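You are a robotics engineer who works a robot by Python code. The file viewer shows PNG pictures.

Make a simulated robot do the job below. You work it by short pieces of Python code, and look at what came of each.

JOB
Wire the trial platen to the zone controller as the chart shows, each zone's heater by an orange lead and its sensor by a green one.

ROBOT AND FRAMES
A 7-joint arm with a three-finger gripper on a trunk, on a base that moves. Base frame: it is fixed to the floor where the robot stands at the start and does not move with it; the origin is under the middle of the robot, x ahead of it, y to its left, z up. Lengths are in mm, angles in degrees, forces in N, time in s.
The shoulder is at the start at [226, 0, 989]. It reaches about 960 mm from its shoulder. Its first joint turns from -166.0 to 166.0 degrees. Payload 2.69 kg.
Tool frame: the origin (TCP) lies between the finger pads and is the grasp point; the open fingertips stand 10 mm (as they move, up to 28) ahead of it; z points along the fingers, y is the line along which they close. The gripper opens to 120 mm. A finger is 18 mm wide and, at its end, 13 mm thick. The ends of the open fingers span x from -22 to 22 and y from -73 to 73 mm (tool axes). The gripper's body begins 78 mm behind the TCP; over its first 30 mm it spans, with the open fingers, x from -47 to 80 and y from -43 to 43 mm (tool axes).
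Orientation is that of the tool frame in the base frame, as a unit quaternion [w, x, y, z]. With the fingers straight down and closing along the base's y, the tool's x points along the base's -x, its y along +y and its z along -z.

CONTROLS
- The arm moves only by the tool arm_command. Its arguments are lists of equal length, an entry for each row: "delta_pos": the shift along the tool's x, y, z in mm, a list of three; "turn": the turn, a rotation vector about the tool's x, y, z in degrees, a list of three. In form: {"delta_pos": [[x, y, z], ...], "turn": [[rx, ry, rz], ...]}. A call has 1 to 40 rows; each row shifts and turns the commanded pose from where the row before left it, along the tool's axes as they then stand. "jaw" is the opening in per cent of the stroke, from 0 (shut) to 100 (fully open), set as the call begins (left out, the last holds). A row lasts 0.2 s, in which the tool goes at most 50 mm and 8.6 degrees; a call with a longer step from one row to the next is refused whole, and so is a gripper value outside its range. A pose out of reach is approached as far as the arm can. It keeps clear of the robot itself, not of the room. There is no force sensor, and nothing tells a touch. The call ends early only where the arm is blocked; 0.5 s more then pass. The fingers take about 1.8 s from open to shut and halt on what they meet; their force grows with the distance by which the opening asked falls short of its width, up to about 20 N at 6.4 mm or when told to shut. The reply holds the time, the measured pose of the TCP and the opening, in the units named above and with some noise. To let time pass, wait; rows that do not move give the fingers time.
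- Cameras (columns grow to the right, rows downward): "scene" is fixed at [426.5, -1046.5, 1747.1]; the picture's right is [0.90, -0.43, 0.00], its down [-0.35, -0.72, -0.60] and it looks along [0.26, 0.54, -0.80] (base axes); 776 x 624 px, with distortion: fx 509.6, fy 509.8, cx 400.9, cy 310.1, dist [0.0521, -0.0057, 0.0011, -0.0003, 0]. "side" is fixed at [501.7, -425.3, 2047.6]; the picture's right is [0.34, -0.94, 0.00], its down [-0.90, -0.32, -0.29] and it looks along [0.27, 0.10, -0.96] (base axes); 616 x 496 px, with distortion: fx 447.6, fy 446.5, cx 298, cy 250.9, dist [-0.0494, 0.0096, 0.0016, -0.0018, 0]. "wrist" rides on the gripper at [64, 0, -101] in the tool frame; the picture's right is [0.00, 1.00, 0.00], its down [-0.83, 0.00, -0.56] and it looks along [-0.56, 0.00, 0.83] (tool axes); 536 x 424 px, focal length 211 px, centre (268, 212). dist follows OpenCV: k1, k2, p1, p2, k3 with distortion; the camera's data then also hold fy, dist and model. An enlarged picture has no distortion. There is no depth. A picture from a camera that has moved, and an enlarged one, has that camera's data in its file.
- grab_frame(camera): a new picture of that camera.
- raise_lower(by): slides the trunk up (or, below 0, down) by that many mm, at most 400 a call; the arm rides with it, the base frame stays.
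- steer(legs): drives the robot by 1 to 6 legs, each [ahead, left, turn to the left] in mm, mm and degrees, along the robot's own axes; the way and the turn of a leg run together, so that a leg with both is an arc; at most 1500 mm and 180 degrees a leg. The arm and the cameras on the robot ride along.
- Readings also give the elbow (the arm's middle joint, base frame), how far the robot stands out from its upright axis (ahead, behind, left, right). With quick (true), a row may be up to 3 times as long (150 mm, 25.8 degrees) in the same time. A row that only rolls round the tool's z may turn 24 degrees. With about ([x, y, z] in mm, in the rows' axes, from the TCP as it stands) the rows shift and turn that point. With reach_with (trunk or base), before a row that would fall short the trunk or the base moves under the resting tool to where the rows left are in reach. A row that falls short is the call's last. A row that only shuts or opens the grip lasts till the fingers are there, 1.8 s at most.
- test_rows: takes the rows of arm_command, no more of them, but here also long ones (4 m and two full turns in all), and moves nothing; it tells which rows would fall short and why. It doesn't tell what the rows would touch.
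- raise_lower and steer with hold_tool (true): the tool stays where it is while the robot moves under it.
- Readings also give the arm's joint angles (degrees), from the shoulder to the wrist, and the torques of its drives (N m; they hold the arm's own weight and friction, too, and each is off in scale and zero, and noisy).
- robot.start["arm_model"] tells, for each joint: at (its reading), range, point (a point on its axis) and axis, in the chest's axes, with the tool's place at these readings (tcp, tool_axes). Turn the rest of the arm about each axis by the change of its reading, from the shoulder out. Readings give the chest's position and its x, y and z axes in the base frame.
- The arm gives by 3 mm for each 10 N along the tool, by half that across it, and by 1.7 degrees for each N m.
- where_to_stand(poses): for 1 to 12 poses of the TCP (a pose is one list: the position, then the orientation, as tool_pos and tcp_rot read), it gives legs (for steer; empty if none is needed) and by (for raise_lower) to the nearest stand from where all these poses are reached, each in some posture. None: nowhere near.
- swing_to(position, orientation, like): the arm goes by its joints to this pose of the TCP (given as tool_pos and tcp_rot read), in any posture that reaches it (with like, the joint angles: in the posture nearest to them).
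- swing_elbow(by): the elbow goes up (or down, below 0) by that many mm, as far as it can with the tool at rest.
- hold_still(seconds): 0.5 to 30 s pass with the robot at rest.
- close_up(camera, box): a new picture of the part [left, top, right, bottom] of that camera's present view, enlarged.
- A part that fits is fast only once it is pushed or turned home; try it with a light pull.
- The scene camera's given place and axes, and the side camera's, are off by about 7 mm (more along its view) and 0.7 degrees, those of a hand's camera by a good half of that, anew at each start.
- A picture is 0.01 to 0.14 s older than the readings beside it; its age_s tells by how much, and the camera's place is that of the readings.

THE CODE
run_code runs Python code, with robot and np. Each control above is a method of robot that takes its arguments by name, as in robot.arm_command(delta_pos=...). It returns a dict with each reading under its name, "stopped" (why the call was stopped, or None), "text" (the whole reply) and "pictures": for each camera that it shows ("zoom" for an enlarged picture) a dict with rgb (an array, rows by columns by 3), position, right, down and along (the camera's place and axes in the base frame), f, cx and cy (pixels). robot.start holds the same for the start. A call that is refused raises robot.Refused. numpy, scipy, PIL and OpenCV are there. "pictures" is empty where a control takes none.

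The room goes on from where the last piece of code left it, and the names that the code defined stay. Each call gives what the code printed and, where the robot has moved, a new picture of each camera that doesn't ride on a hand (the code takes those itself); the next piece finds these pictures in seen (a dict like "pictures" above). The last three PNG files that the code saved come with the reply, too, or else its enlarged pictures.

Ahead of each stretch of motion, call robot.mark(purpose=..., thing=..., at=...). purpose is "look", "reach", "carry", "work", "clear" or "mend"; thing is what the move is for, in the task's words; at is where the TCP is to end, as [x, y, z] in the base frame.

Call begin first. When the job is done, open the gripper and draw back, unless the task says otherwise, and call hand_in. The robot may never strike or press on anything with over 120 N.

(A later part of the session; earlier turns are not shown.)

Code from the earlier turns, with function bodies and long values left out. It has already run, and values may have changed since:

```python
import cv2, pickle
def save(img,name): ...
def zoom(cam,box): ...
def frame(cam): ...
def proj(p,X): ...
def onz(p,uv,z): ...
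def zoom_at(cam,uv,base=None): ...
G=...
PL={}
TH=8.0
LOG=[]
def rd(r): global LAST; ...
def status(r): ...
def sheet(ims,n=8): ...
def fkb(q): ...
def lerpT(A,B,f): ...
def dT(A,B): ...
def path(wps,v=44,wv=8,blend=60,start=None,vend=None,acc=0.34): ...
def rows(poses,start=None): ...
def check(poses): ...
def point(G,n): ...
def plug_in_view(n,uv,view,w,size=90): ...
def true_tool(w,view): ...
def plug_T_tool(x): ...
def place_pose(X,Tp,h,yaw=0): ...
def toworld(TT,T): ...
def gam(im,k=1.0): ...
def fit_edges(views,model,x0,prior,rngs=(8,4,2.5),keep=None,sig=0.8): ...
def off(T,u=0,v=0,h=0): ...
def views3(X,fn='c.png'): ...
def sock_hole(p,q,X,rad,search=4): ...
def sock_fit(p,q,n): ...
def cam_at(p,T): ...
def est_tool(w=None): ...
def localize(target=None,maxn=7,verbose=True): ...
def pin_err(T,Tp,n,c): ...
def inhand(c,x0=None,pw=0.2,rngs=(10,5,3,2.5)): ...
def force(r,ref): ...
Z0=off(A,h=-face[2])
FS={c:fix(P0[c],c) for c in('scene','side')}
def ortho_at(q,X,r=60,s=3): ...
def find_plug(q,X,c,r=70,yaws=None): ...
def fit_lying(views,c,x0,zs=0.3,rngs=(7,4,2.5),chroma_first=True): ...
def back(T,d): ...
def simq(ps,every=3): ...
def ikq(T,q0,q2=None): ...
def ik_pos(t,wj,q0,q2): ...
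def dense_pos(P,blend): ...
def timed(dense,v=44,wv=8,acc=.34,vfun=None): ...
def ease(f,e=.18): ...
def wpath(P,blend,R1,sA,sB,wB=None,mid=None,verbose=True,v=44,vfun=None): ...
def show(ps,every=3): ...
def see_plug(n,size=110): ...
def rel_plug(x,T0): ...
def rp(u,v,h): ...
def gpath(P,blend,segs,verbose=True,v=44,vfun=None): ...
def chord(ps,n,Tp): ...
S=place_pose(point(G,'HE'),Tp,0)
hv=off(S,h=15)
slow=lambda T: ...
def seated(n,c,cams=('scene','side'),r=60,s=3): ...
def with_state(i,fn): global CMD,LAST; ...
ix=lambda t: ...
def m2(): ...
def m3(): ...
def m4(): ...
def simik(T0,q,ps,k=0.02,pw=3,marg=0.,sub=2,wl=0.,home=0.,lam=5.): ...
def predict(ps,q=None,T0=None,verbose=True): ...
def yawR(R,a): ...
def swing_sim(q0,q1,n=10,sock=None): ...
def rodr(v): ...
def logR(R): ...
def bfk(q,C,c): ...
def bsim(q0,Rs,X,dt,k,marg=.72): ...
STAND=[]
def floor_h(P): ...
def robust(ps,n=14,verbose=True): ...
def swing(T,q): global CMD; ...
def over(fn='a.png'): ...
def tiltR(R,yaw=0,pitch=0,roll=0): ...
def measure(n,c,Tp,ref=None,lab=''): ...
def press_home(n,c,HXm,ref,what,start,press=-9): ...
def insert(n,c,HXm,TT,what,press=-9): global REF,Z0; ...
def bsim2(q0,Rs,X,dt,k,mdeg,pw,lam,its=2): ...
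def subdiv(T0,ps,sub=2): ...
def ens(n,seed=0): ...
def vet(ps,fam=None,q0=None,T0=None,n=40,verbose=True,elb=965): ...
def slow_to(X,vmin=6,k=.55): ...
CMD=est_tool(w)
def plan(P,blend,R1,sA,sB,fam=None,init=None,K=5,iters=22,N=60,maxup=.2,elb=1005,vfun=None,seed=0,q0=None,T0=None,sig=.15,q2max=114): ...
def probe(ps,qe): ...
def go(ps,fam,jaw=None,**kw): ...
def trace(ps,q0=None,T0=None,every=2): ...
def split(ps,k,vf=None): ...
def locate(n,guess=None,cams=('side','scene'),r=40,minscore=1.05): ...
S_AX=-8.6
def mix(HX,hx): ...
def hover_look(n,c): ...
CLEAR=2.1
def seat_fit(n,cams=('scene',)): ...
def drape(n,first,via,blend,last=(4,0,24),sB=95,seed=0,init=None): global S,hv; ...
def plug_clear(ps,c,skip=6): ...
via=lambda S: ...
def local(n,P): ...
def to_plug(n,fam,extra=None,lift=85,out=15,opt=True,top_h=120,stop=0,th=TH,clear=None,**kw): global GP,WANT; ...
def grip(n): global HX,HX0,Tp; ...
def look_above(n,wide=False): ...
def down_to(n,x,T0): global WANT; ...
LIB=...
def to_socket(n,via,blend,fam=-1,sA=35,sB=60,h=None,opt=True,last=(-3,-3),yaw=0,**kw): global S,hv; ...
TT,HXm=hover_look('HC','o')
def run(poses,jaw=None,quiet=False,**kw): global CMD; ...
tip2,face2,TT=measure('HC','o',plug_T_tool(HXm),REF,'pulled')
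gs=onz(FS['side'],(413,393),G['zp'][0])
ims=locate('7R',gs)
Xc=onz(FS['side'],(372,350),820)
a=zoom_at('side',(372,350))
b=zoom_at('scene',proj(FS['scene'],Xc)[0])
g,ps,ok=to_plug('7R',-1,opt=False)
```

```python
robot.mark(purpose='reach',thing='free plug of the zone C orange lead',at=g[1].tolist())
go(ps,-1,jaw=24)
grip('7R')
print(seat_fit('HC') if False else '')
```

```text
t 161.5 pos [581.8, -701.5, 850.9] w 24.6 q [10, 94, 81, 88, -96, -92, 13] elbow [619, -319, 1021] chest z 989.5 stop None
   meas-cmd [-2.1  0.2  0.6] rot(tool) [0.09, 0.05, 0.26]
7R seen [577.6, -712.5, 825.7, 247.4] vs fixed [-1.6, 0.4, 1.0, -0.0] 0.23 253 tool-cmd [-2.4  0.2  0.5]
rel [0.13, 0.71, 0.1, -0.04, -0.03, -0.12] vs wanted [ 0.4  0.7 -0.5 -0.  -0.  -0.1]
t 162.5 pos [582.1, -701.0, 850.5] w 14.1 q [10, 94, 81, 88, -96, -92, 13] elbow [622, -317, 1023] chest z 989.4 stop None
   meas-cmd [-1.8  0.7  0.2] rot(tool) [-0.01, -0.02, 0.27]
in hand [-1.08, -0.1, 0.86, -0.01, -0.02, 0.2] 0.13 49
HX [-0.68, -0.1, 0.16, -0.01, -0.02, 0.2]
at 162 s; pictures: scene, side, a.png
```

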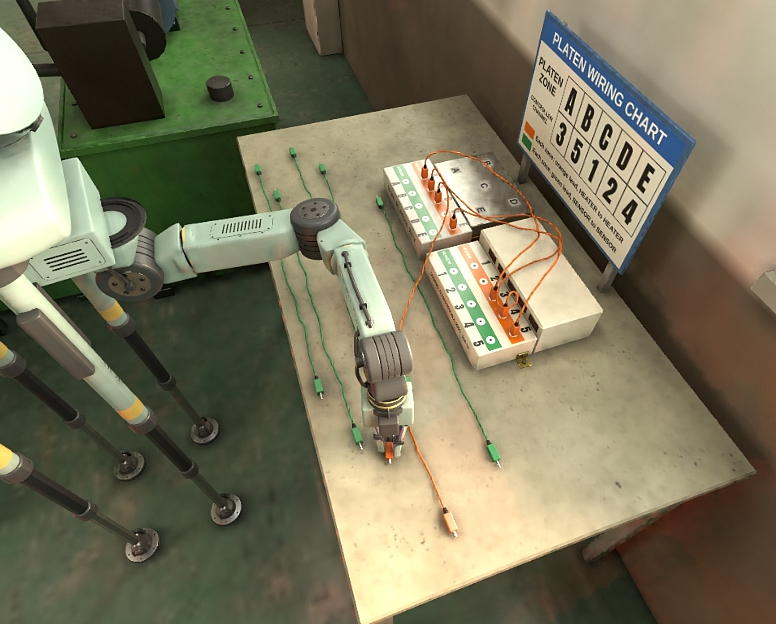

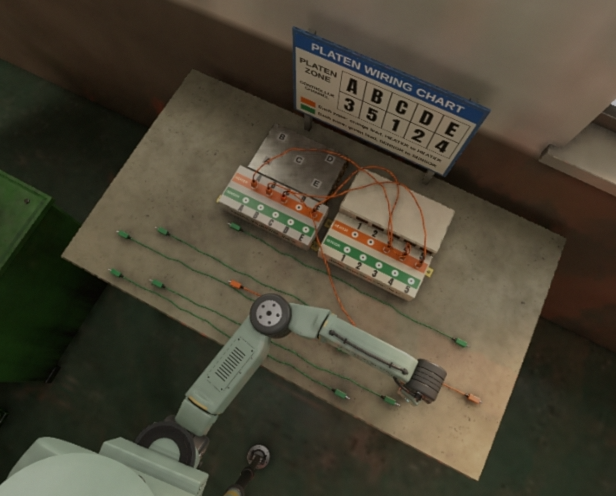

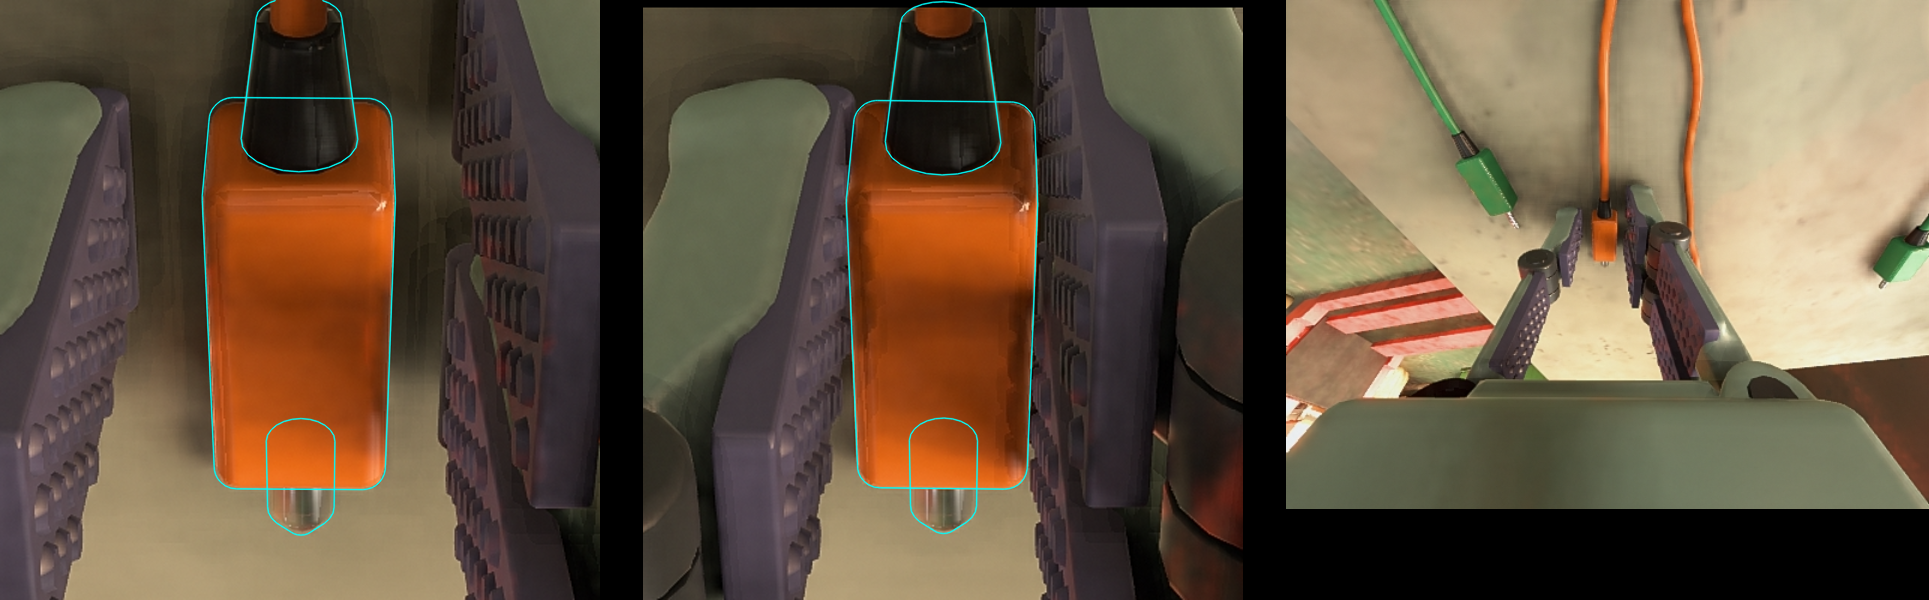

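```python
r_=seat_fit('HC')
a=zoom('side',[200,110,470,330]);b=zoom('scene',[370,130,620,380])
save(sheet([cv2.resize(gam(a['rgb']),None,fx=1.5,fy=1.5),cv2.resize(b['rgb'],None,fx=1.2,fy=1.2)]),'a.png')
```

```text
HC gap 0.12 yaw -0.4 0.06 85
at 162 s; pictures: a.png
```

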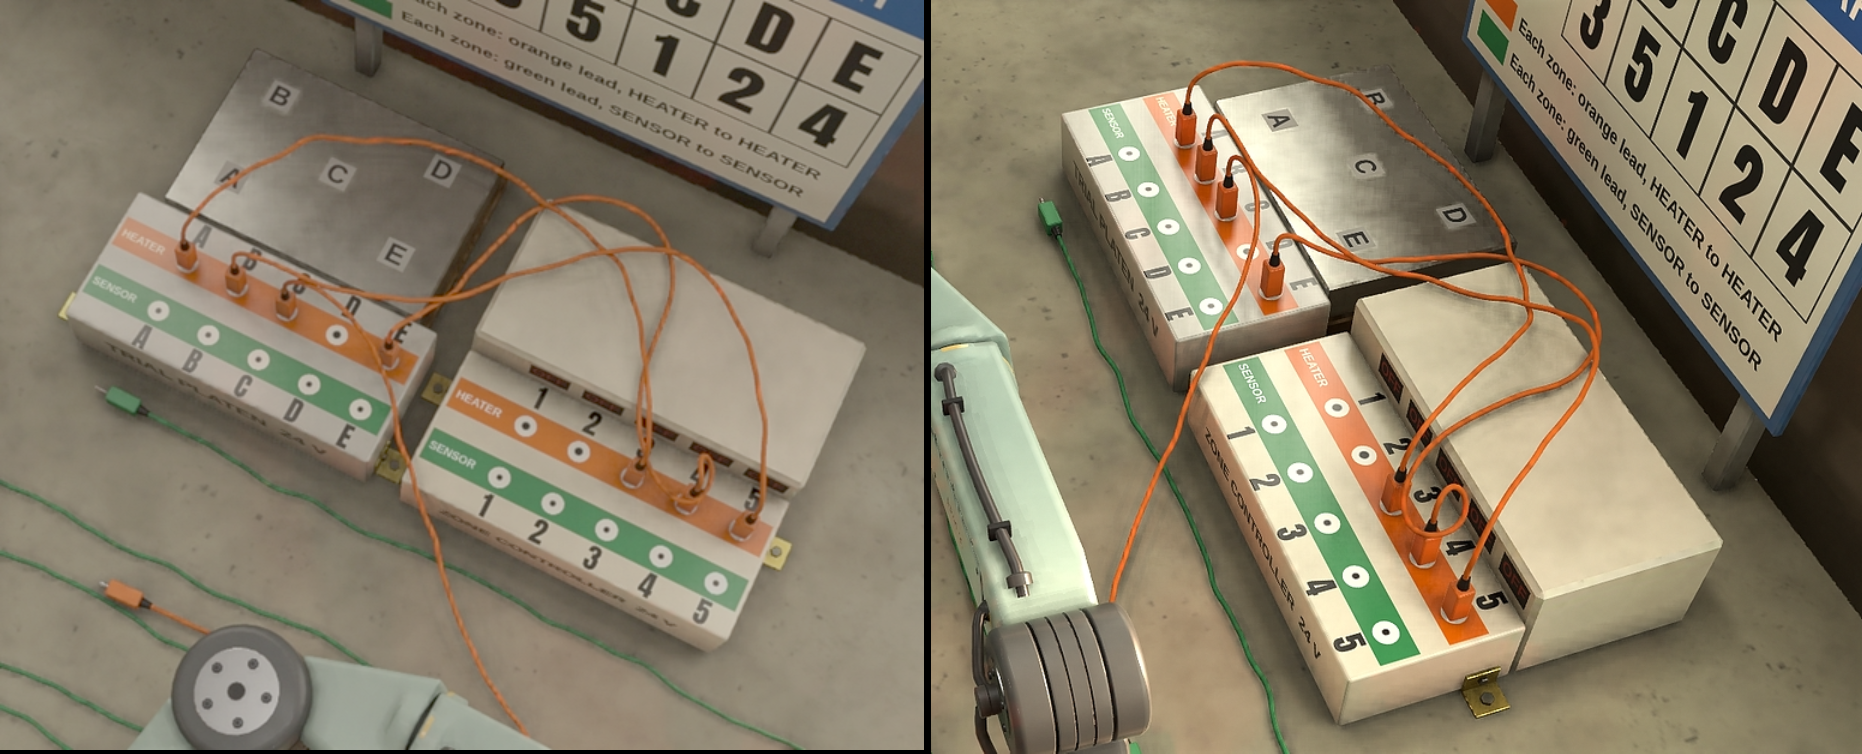

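```python
via=lambda S:[CMD[1]+[0,0,200],rp(-130,-310,490),rp(145,-185,505),rp(180,-310,265),off(S,95,0,95)[1],off(S,8,-2,55)[1]]
ps,vf=drape('H1','HC',via,[90,130,100,90,60,25,8],last=(1,0,24),sB=125,init=[[-21,-16,3],[-41,-21,9],[-56,-28,1],[-63,-20,2],[-61,-23,-1],[-53,-21,7],[-44,-20,-7]])
plug_clear(ps,'o');trace(ps,every=3)
```

```text
plan cost 29.3 -> 22.3 offsets [[-25, -15, 9], [-41, -18, 15], [-52, -30, 13], [-59, -36, 14], [-56, -43, 8], [-54, -39, 4], [-40, -22, -14]]
42 rows; elbow min 971, end 971..1094; fam -1.00; err 0.5/0.7; step 8/8; margin 7 j2; hand clr 22 wrist 119; end [-32, 99, 101, 116, -8, -74, 77] OK
every row is in reach chord 610
plug clearance 26 at [ -20. -322.   66.] | hand 22 [-22.  33. -20.] [ -24. -321.   44.]
0 [-305. -634.  -13.] [11, 96, 80, 87, -97, -93, 13] 1030
3 [-304. -632.  105.] [11, 106, 73, 83, -101, -98, 13] 1096
6 [-278. -585.  219.] [1, 114, 64, 93, -93, -96, 12] 1150
9 [-232. -498.  305.] [-13, 114, 52, 100, -83, -96, 13] 1157
12 [-184. -410.  391.] [-23, 115, 45, 102, -70, -94, 25] 1162
15 [-120. -325.  466.] [-28, 114, 44, 97, -54, -87, 35] 1157
18 [ -13. -257.  496.] [-28, 111, 52, 86, -35, -72, 47] 1138
21 [ 108. -208.  492.] [-19, 109, 61, 63, -19, -52, 53] 1120
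24 [ 161. -244.  393.] [-20, 100, 68, 63, -9, -34, 56] 1064
27 [ 170. -287.  307.] [-22, 102, 82, 66, -15, -27, 68] 1071
30 [ 145. -312.  224.] [-23, 108, 94, 77, -23, -41, 80] 1100
33 [  63. -321.  126.] [-27, 107, 98, 98, -20, -60, 82] 1092
36 [ -17. -323.   75.] [-32, 103, 99, 115, -13, -72, 78] 1067
39 [ -23. -321.   50.] [-32, 100, 101, 116, -9, -74, 77] 1047
at 162 s; pictures: scene, side
```

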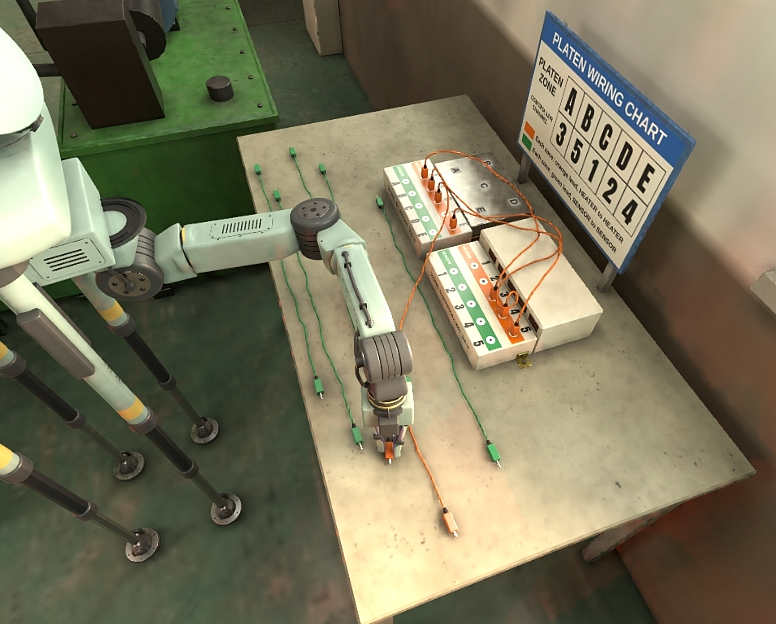

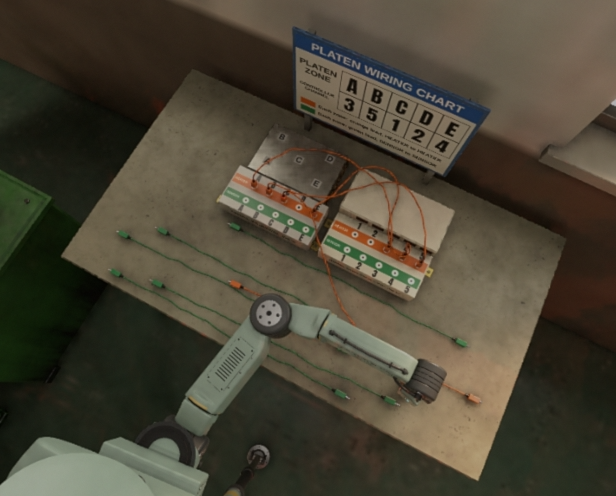

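```python
via=lambda S:[CMD[1]+[25,55,170],rp(-130,-310,490),rp(145,-185,505),rp(180,-310,265),off(S,95,0,95)[1],off(S,8,-2,55)[1]]
ps,vf=drape('H1','HC',via,[90,130,100,90,60,25,8],last=(1,0,24),sB=125,init=[[-25, -15, 9], [-41, -18, 15], [-52, -30, 13], [-59, -36, 14], [-56, -43, 8], [-54, -39, 4], [-40, -22, -14]])
plug_clear(ps,'o');trace(ps,every=3)
```

```text
plan cost 22.5 -> 21.6 offsets [[-18, -13, 4], [-34, -18, 9], [-48, -26, 10], [-55, -31, 11], [-54, -40, 11], [-49, -39, 5], [-36, -22, -14]]
41 rows; elbow min 970, end 970..1092; fam -1.00; err 0.6/0.8; step 8/9; margin 8 j2; hand clr 22 wrist 119; end [-32, 99, 101, 116, -8, -74, 77] OK
every row is in reach chord 606
plug clearance 26 at [ -20. -322.   66.] | hand 22 [-22.  33. -20.] [ -24. -321.   44.]
0 [-303. -629.  -13.] [10, 95, 80, 88, -97, -93, 13] 1030
3 [-291. -590.   97.] [5, 105, 72, 88, -102, -98, 15] 1090
6 [-258. -527.  207.] [-7, 113, 62, 96, -97, -98, 20] 1143
9 [-214. -451.  305.] [-18, 114, 51, 98, -87, -97, 27] 1158
12 [-169. -376.  403.] [-26, 114, 43, 99, -73, -92, 36] 1161
15 [ -93. -302.  477.] [-28, 114, 43, 90, -58, -85, 46] 1158
18 [  21. -241.  498.] [-25, 112, 53, 77, -36, -69, 53] 1142
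21 [ 137. -209.  470.] [-16, 108, 64, 56, -16, -50, 56] 1116
24 [ 165. -256.  368.] [-21, 99, 71, 64, -8, -31, 60] 1059
27 [ 167. -296.  281.] [-23, 104, 86, 69, -17, -29, 73] 1079
30 [ 122. -316.  190.] [-24, 109, 96, 84, -23, -48, 84] 1102
33 [  25. -322.  104.] [-30, 106, 98, 107, -16, -66, 80] 1081
36 [ -20. -322.   63.] [-32, 102, 100, 116, -11, -73, 78] 1057
39 [ -23. -321.   46.] [-32, 100, 101, 116, -8, -74, 77] 1043
at 162 s; pictures: scene, side
```

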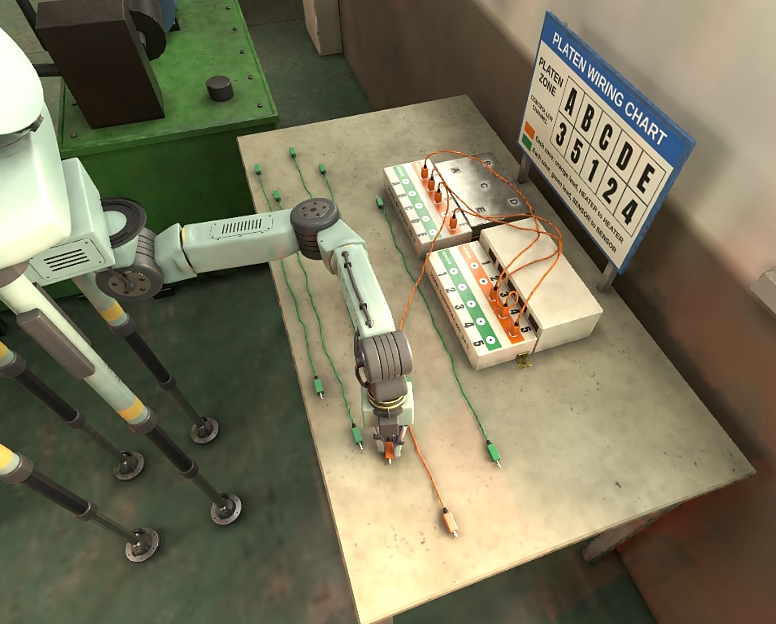

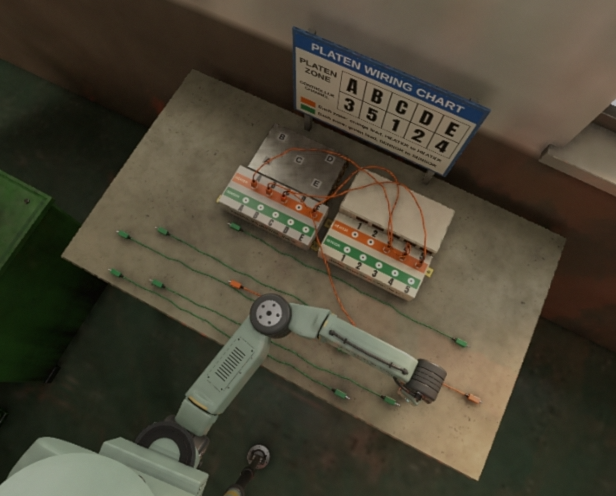

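```python
p1,p2=split(ps,28,vf)
robot.mark(purpose='carry',thing='orange lead of zone C to controller heater socket 1',at=S[1].tolist())
go(p1,-1,elb=955)
a=zoom('side',[200,110,470,330]);b=zoom('scene',[370,60,660,350]);w=frame('wrist')
save(sheet([gam(a['rgb']),b['rgb'],w['rgb']]),'a.png')
```

```text
t 169.1 pos [1090.6, -437.0, 1129.2] w 14.3 q [-23, 107, 92, 72, -21, -34, 77] elbow [605, -115, 1092] chest z 989.8 stop None
   meas-cmd [ 2.6  2.5 -2.4] rot(tool) [0.05, -0.33, 0.15]
at 169 s; pictures: scene, side
```

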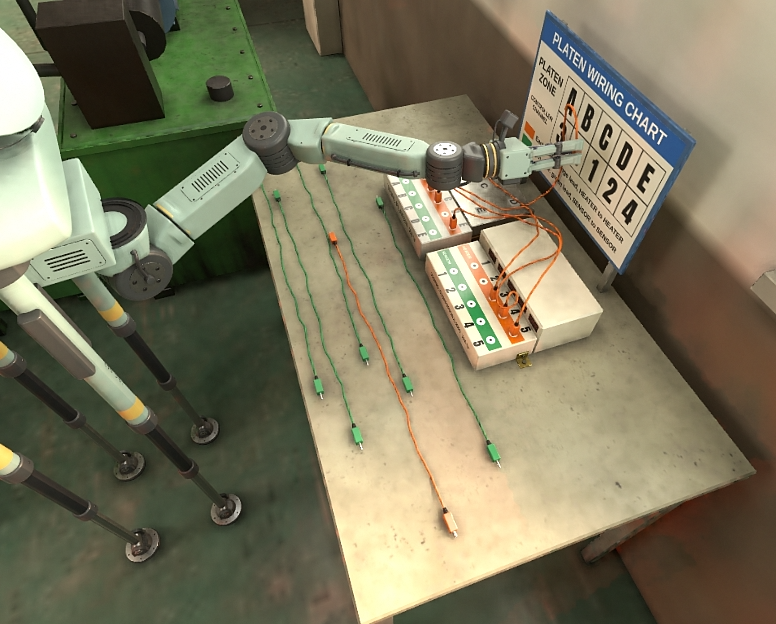

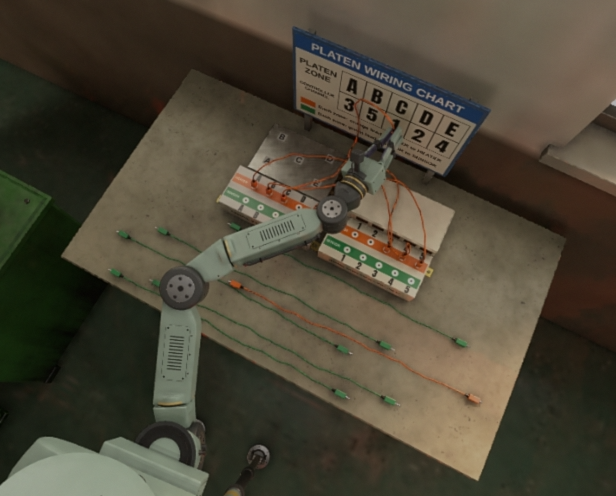

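View a.png

```text
The path a.png is not an absolute path, it should start with `/`. Maybe you meant /a.png?
```

```python
a=zoom('side',[220,80,460,290]);b=zoom('scene',[400,70,640,300]);w=frame('wrist')
save(sheet([gam(a['rgb']),b['rgb'],w['rgb']]),'b.png')
```

```text
at 169 s; pictures: none, as the robot has not moved
```

```python
import os
print(os.getcwd()); print([(f,os.path.getsize(f)) for f in ('a.png','b.png')],a['rgb'].shape,b['rgb'].shape,w['rgb'].shape)
save(sheet([gam(a['rgb']),b['rgb']]),'a.png')
```

```text
/workdir/runs/start0
[('a.png', 1530339), ('b.png', 1553577)] (500, 616, 3) (628, 776, 3) (424, 536, 3)
at 169 s; pictures: a.png
```

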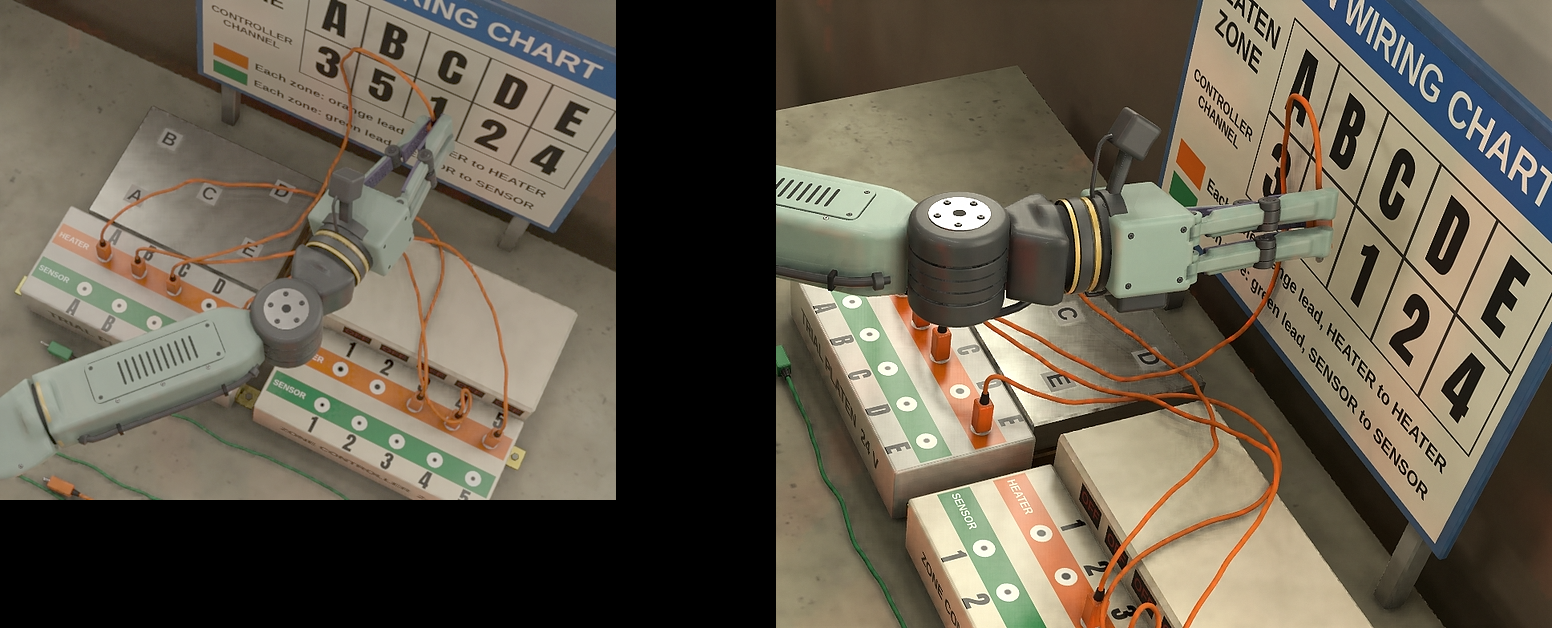

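```python
go(p2+[hv],-1,elb=955)
TT,HXm=hover_look('H1','o')
```

```text
t 172.3 pos [904.6, -428.9, 920.7] w 14.0 q [-31, 103, 104, 116, -10, -73, 74] elbow [596, -62, 1063] chest z 986.0 stop None
   meas-cmd [-0.1  1.8 -1.3] rot(tool) [-0.08, -0.05, -0.1]
sockets [('H1', 69), ('S1', 86), ('S3', 89), ('SE', 90), ('S4', 81), ('HD', 83)] max res 1.0 shift [-0.97, -0.7, -1.18, -0.0, 0.01, 0.05]
in hand [-1.47, -0.1, 1.61, 0.02, 0.02, -0.24] 0.19 40
HXm [-0.66, -0.1, 0.17, -0.01, -0.02, -0.02] tip [0.44, 0.08, 4.34] tool-cmd [-0.9  1.  -2.5]
at 172 s; pictures: scene, side, a.png
```

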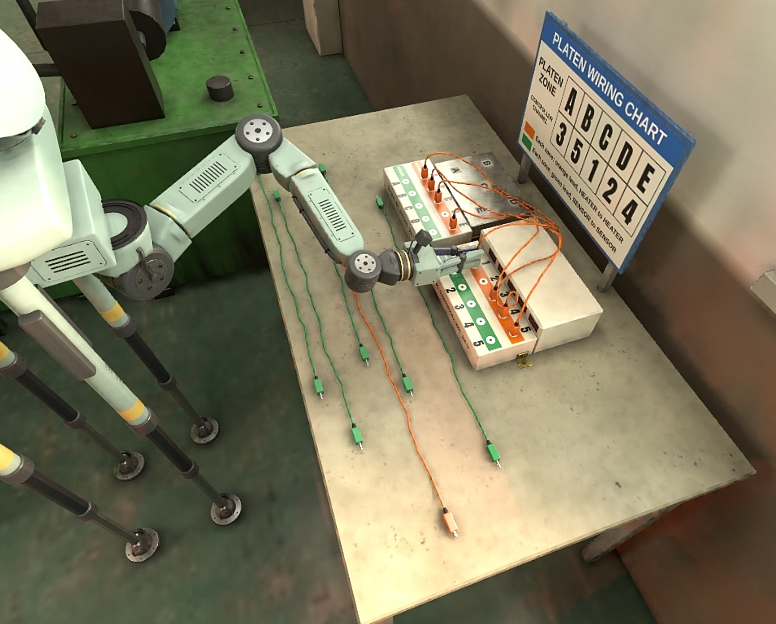

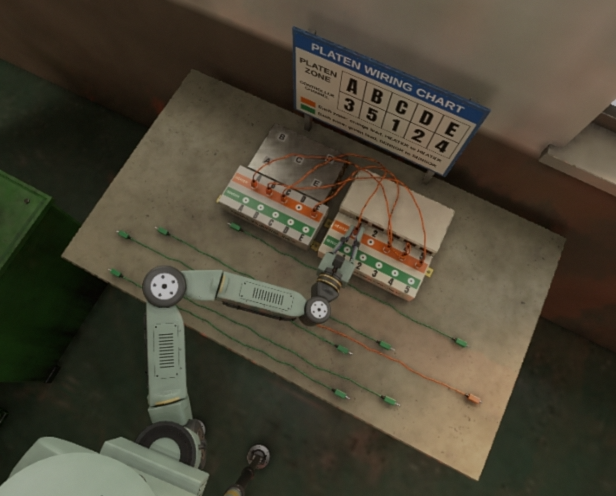

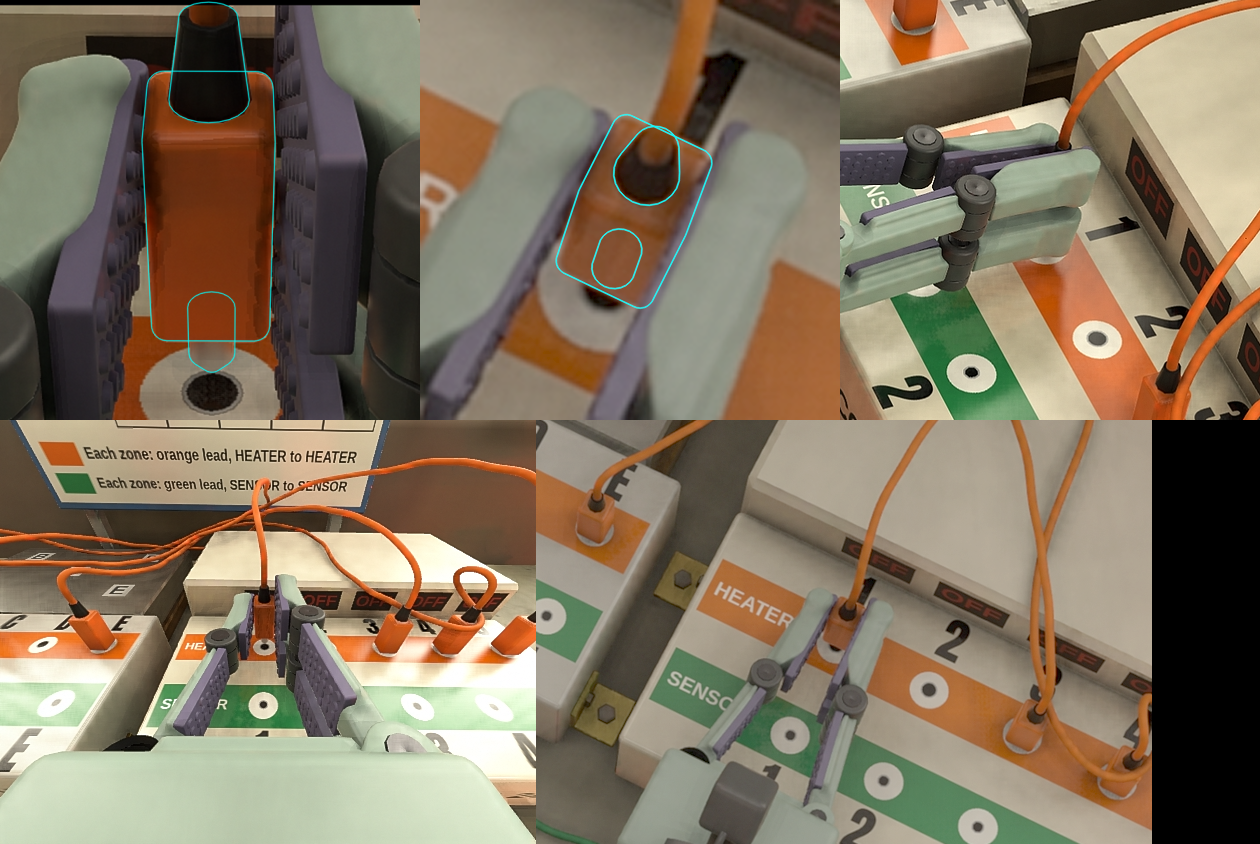

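```python
ok=insert('H1','o',HXm,TT,'orange plug in controller heater socket 1')
ims=locate('5L');save(sheet(ims),'a.png')
```

```text
entered tip [-0.24, 0.06, -2.94] face [-0.29, 0.11, 7.06] n 5 F [ 0.1 -0.5  4. ]
in hand [-1.78, -0.1, 2.56, 0.0, 0.04, -0.09] 0.09 46
pressed tip [0.05, -0.12, -9.87] face [-0.13, -0.08, 0.13] n 6 F [-1.   2.  14.7]
pulled tip [-0.08, -0.12, -9.67] face [-0.06, -0.07, 0.33] n 6 F [ 3.1 -0.2 -2.4]
HOLDS
5L not seen well [0.6, 0.57]
at 175 s; pictures: scene, side, a.png
```

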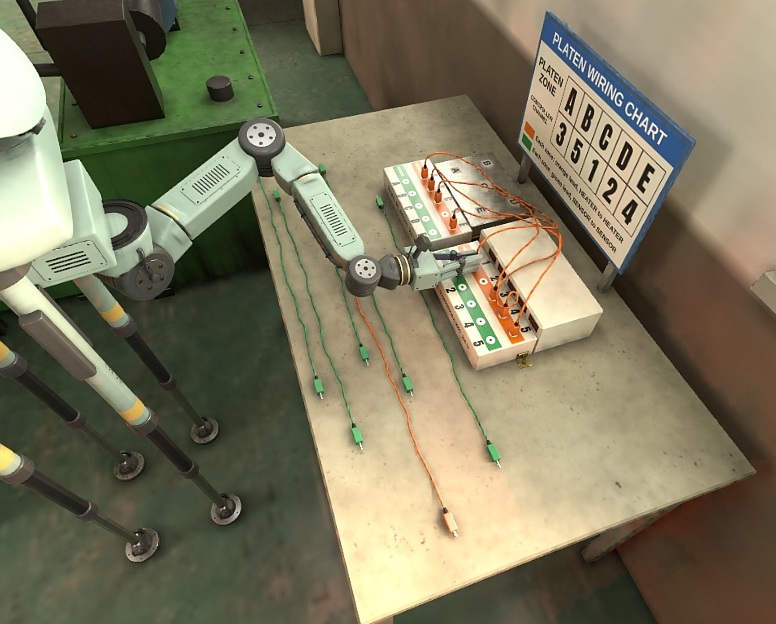

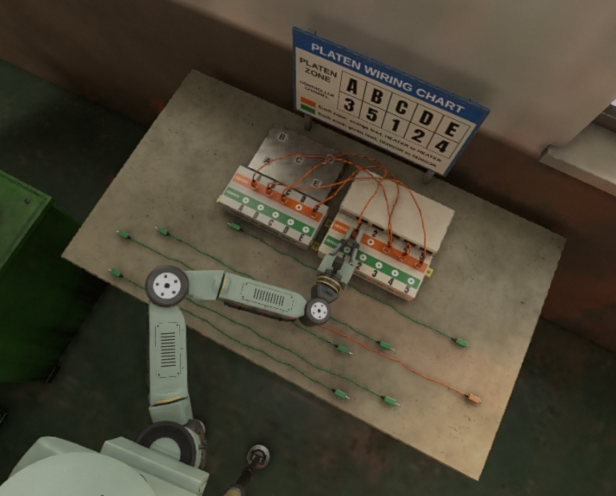

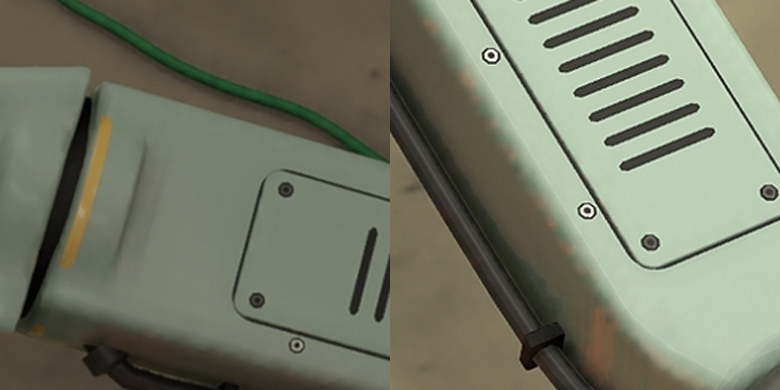

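```python
print(PL['5L'],proj(FS['side'],PL['5L'][:3]),proj(FS['scene'],PL['5L'][:3]),CLEAR,S_AX,TH)
g,ps,ok=to_plug('5L',1,stop=20,th=5,clear=4.6,iters=28)
print(ok,len(ps),check(ps));trace(ps,every=3)
```

```text
[ 692.4 -163.6  824.6   83.1] [[236.  284.6]] [[332.7 238.5]] 2.1 -8.6 8.0
27 rows; elbow min 1016, end 1084..1144; fam 1.00; err 1.7/1.9; step 14/15; margin 0 j2; hand clr 12 wrist 109; end [-65, 110, 83, 118, 72, 90, 43] OK
plan cost 23.7 -> 18.3 offsets [[-16, -28, -22], [-23, -17, -31], [-26, 1, -26], [-26, 17, -10], [-21, 19, 2]]
30 rows; elbow min 987, end 1083..1128; fam 1.00; err 1.3/1.6; step 15/17; margin 4 j2; hand clr 12 wrist 107; end [-65, 107, 81, 118, 74, 93, 42] OK
True 32 every row is in reach
0 [ -24. -321.   32.] [-31, 102, 104, 116, -8, -74, 73] 1051
3 [ -91. -316.   70.] [-39, 104, 100, 130, -5, -76, 73] 1069
6 [-110. -302.  104.] [-54, 100, 102, 132, 27, -52, 67] 1043
9 [-137. -276.  130.] [-69, 96, 92, 128, 50, -12, 51] 1027
12 [-165. -242.  130.] [-73, 96, 79, 120, 45, 27, 47] 1030
15 [-196. -202.  119.] [-72, 105, 77, 111, 37, 54, 45] 1088
18 [-233. -154.  106.] [-69, 112, 79, 101, 35, 79, 41] 1125
21 [-258. -121.   85.] [-67, 115, 78, 104, 48, 90, 45] 1144
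24 [-270. -102.   35.] [-66, 114, 79, 116, 67, 92, 44] 1140
27 [-270.  -99.    4.] [-65, 109, 80, 118, 72, 93, 42] 1107
30 [-270.  -98.   -6.] [-65, 106, 81, 118, 74, 94, 42] 1094
at 175 s; pictures: scene, side
```

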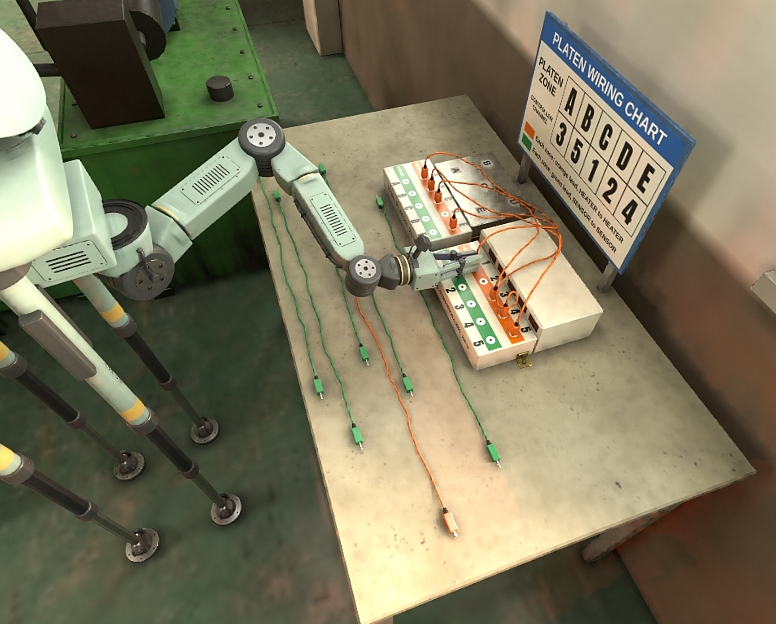

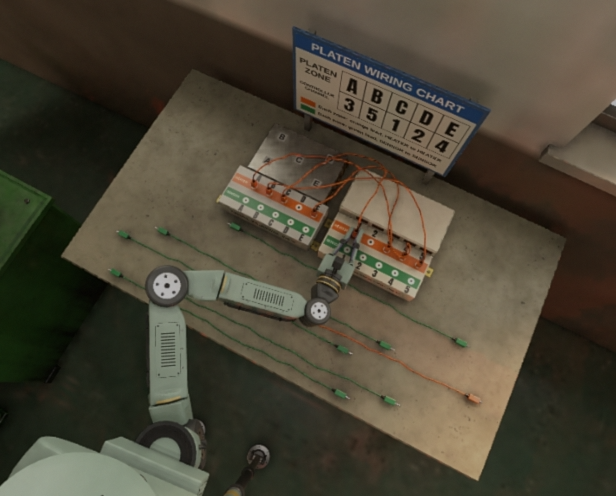

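```python
robot.mark(purpose='reach',thing='last orange lead, left plug',at=g[1].tolist())
go(ps,1,jaw=21)
x,T0=look_above('5L')
```

```text
t 182.3 pos [689.3, -175.8, 871.0] w 21.3 q [-65, 109, 83, 118, 73, 91, 42] elbow [452, 79, 1110] chest z 988.3 stop None
   meas-cmd [-1.5  0.4 -0.7] rot(tool) [-0.38, 0.07, -0.09]
5L [ 692.  -162.3  825.5   85.2] vs before [-0.3  1.3  0.8  2.1] 0.23 178 tool-cmd [-1.1  1.7 -1.2]
at 182 s; pictures: scene, side, a.png
```

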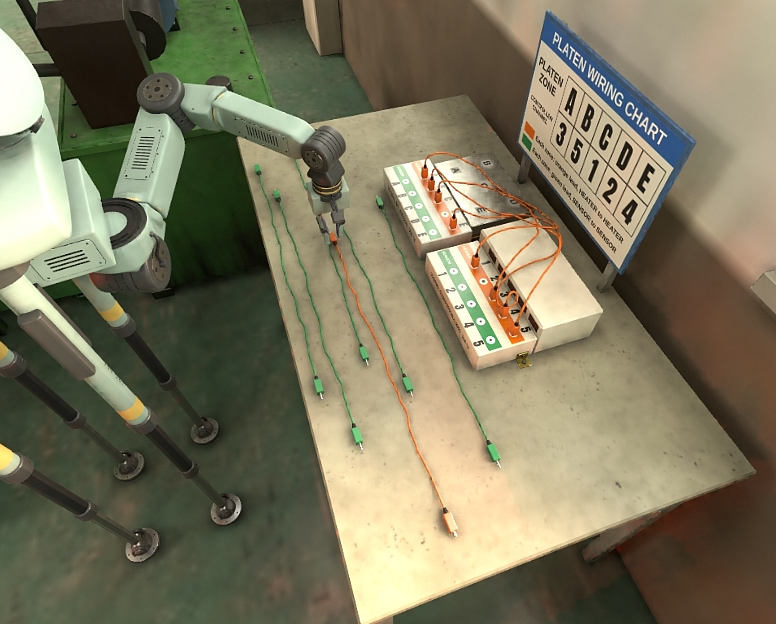

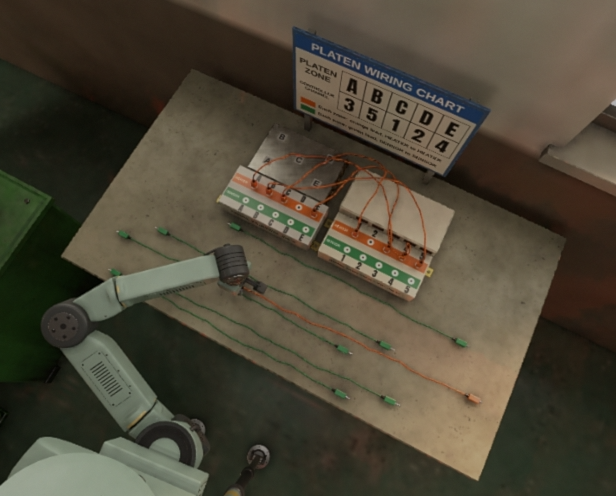

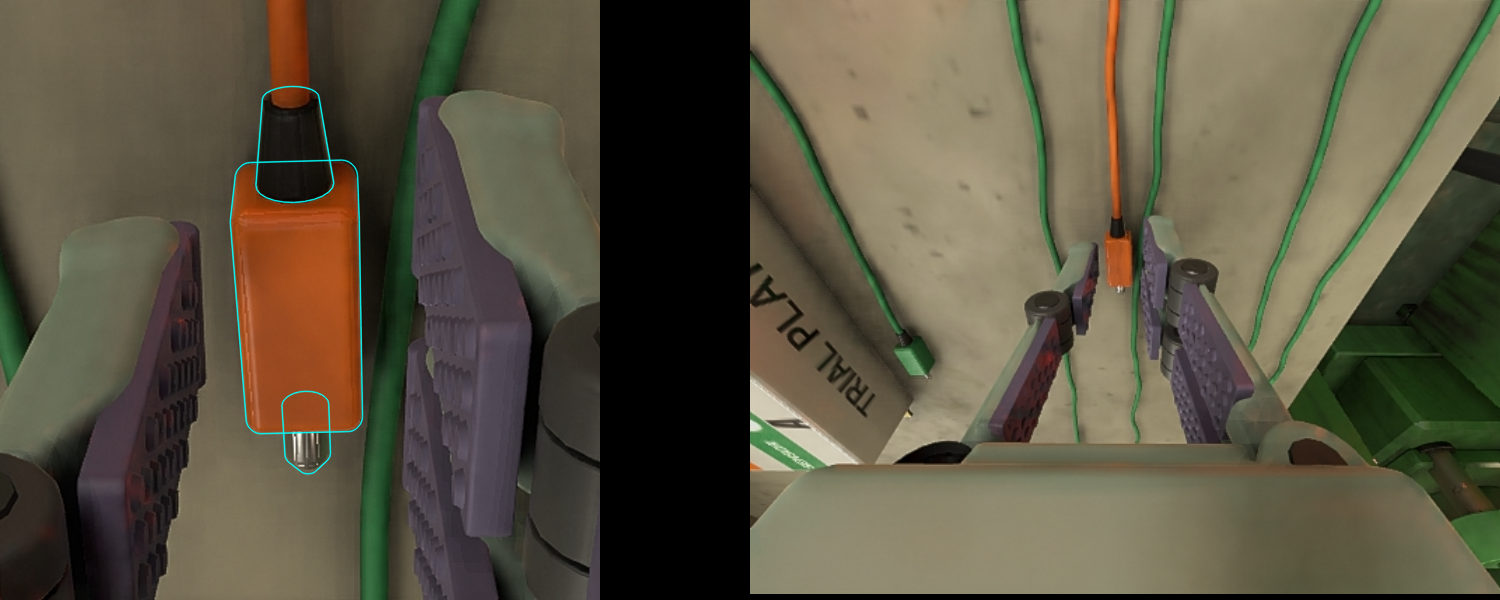

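```python
down_to('5L',x,T0)
grip('5L')
```

```text
5L seen [691.7, -162.5, 825.8, 85.3] vs fixed [-0.3, -0.2, 0.4, 0.2] 0.16 251 tool-cmd [-0.5  1.6 -0.4]
rel [0.15, 0.54, 1.72, 0.22, -3.08, -0.29] vs wanted [ 0.5  0.5  0.2  0.2 -0.1 -0.3]
t 184.5 pos [690.4, -173.7, 853.1] w 13.9 q [-65, 108, 85, 119, 74, 90, 40] elbow [452, 80, 1103] chest z 988.3 stop None
   meas-cmd [-1.6  0.9 -0.4] rot(tool) [-0.36, 0.15, 0.21]
in hand [-0.88, -0.1, 2.76, 0.01, -3.07, -0.31] 0.12 49
HX [-0.4, -0.1, 1.92, 0.01, -3.07, -0.31]
at 185 s; pictures: scene, side, a.png
```

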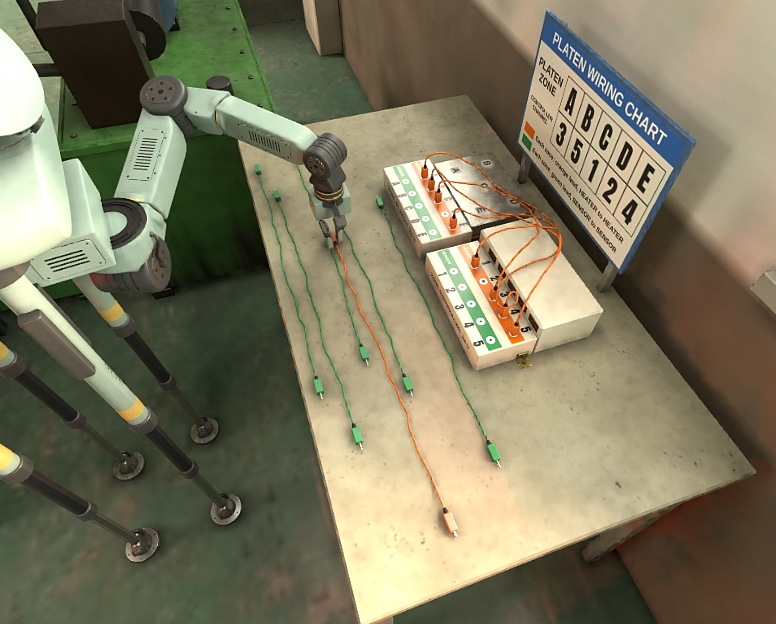

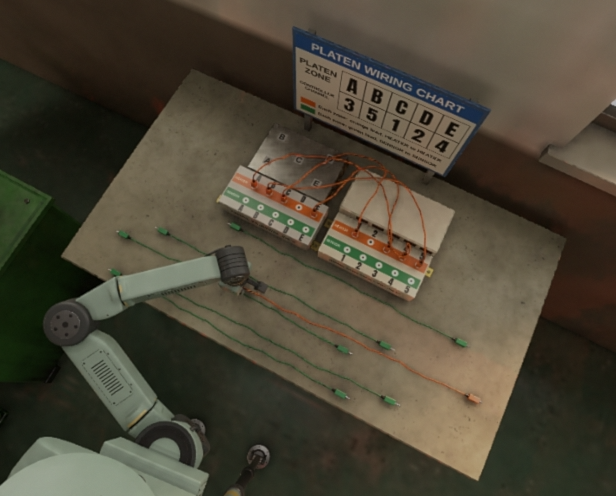

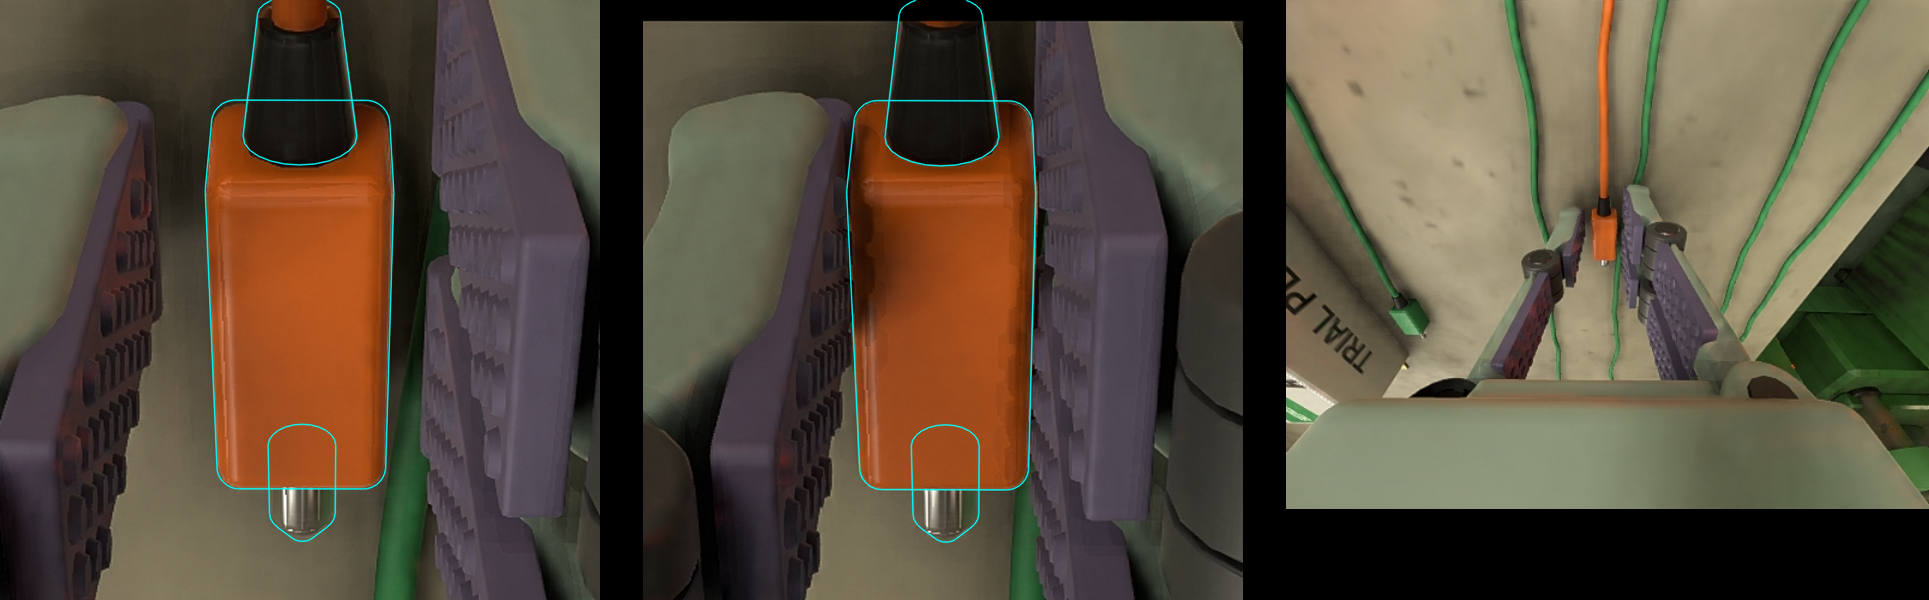

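```python
LIB0=list(LIB);print(LIB)
LIB=[[[-20,18,-31],[-30,24,-30],[-29,15,-26],[-22,0,-15],[-12,-24,-7]]]+LIB0
ps,ok=to_socket('HD',lambda S:[CMD[1]+[0,10,150],rp(-190,-105,205),off(S,-75,-5,55)[1]],[70,80,40],sB=75,last=(-8,0,10),iters=28)
print(len(ps));trace(ps,every=3)
```

```text
[[[-24, -15, -23], [-20, -20, -27], [-15, -20, -25], [-8, -21, -13], [-6, -32, -1]], [[-30, -10, -30], [-35, -15, -45], [-30, -20, -45], [-15, -25, -35], [-8, -25, -15]], [[-22, -9, -14], [-19, -21, -19], [-9, -26, -21], [1, -28, -12], [2, -33, -2]]]
plan cost 28.6 -> 20.0 offsets [[-9, 17, -24], [-27, 22, -30], [-27, 11, -29], [-23, -2, -19], [-5, -29, -19]]
33 rows; elbow min 1001, end 1001..1088; fam -1.00; err 3.2/3.8; step 15/17; margin 7 j2; hand clr 19 wrist 105; end [-57, 102, 105, 120, 4, -55, 71] OK
cleared
plug clearance 18 at [ -43. -146.   57.] | hand 19 [-22.  33. -20.] [ -26. -145.   43.]
35
0 [-269.  -96.  -10.] [-65, 108, 83, 118, 74, 91, 40] 1105
3 [-270.  -91.   70.] [-66, 106, 72, 107, 61, 101, 56] 1097
6 [-263.  -90.  109.] [-66, 101, 71, 94, 45, 104, 62] 1071
9 [-248.  -92.  143.] [-70, 97, 69, 91, 34, 95, 55] 1044
12 [-217.  -99.  175.] [-77, 94, 66, 100, 36, 73, 47] 1026
15 [-183. -111.  178.] [-84, 93, 69, 114, 44, 44, 33] 1019
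18 [-160. -121.  161.] [-88, 94, 81, 126, 62, 10, 30] 1014
21 [-136. -132.  131.] [-81, 103, 101, 131, 54, -33, 49] 1068
24 [-114. -142.  103.] [-70, 113, 102, 136, 13, -53, 62] 1124
27 [ -51. -146.   61.] [-59, 107, 104, 125, 2, -56, 68] 1087
30 [ -29. -145.   47.] [-57, 104, 105, 121, 4, -55, 70] 1064
33 [ -26. -145.   43.] [-57, 102, 105, 120, 4, -55, 71] 1055
at 185 s; pictures: scene, side
```

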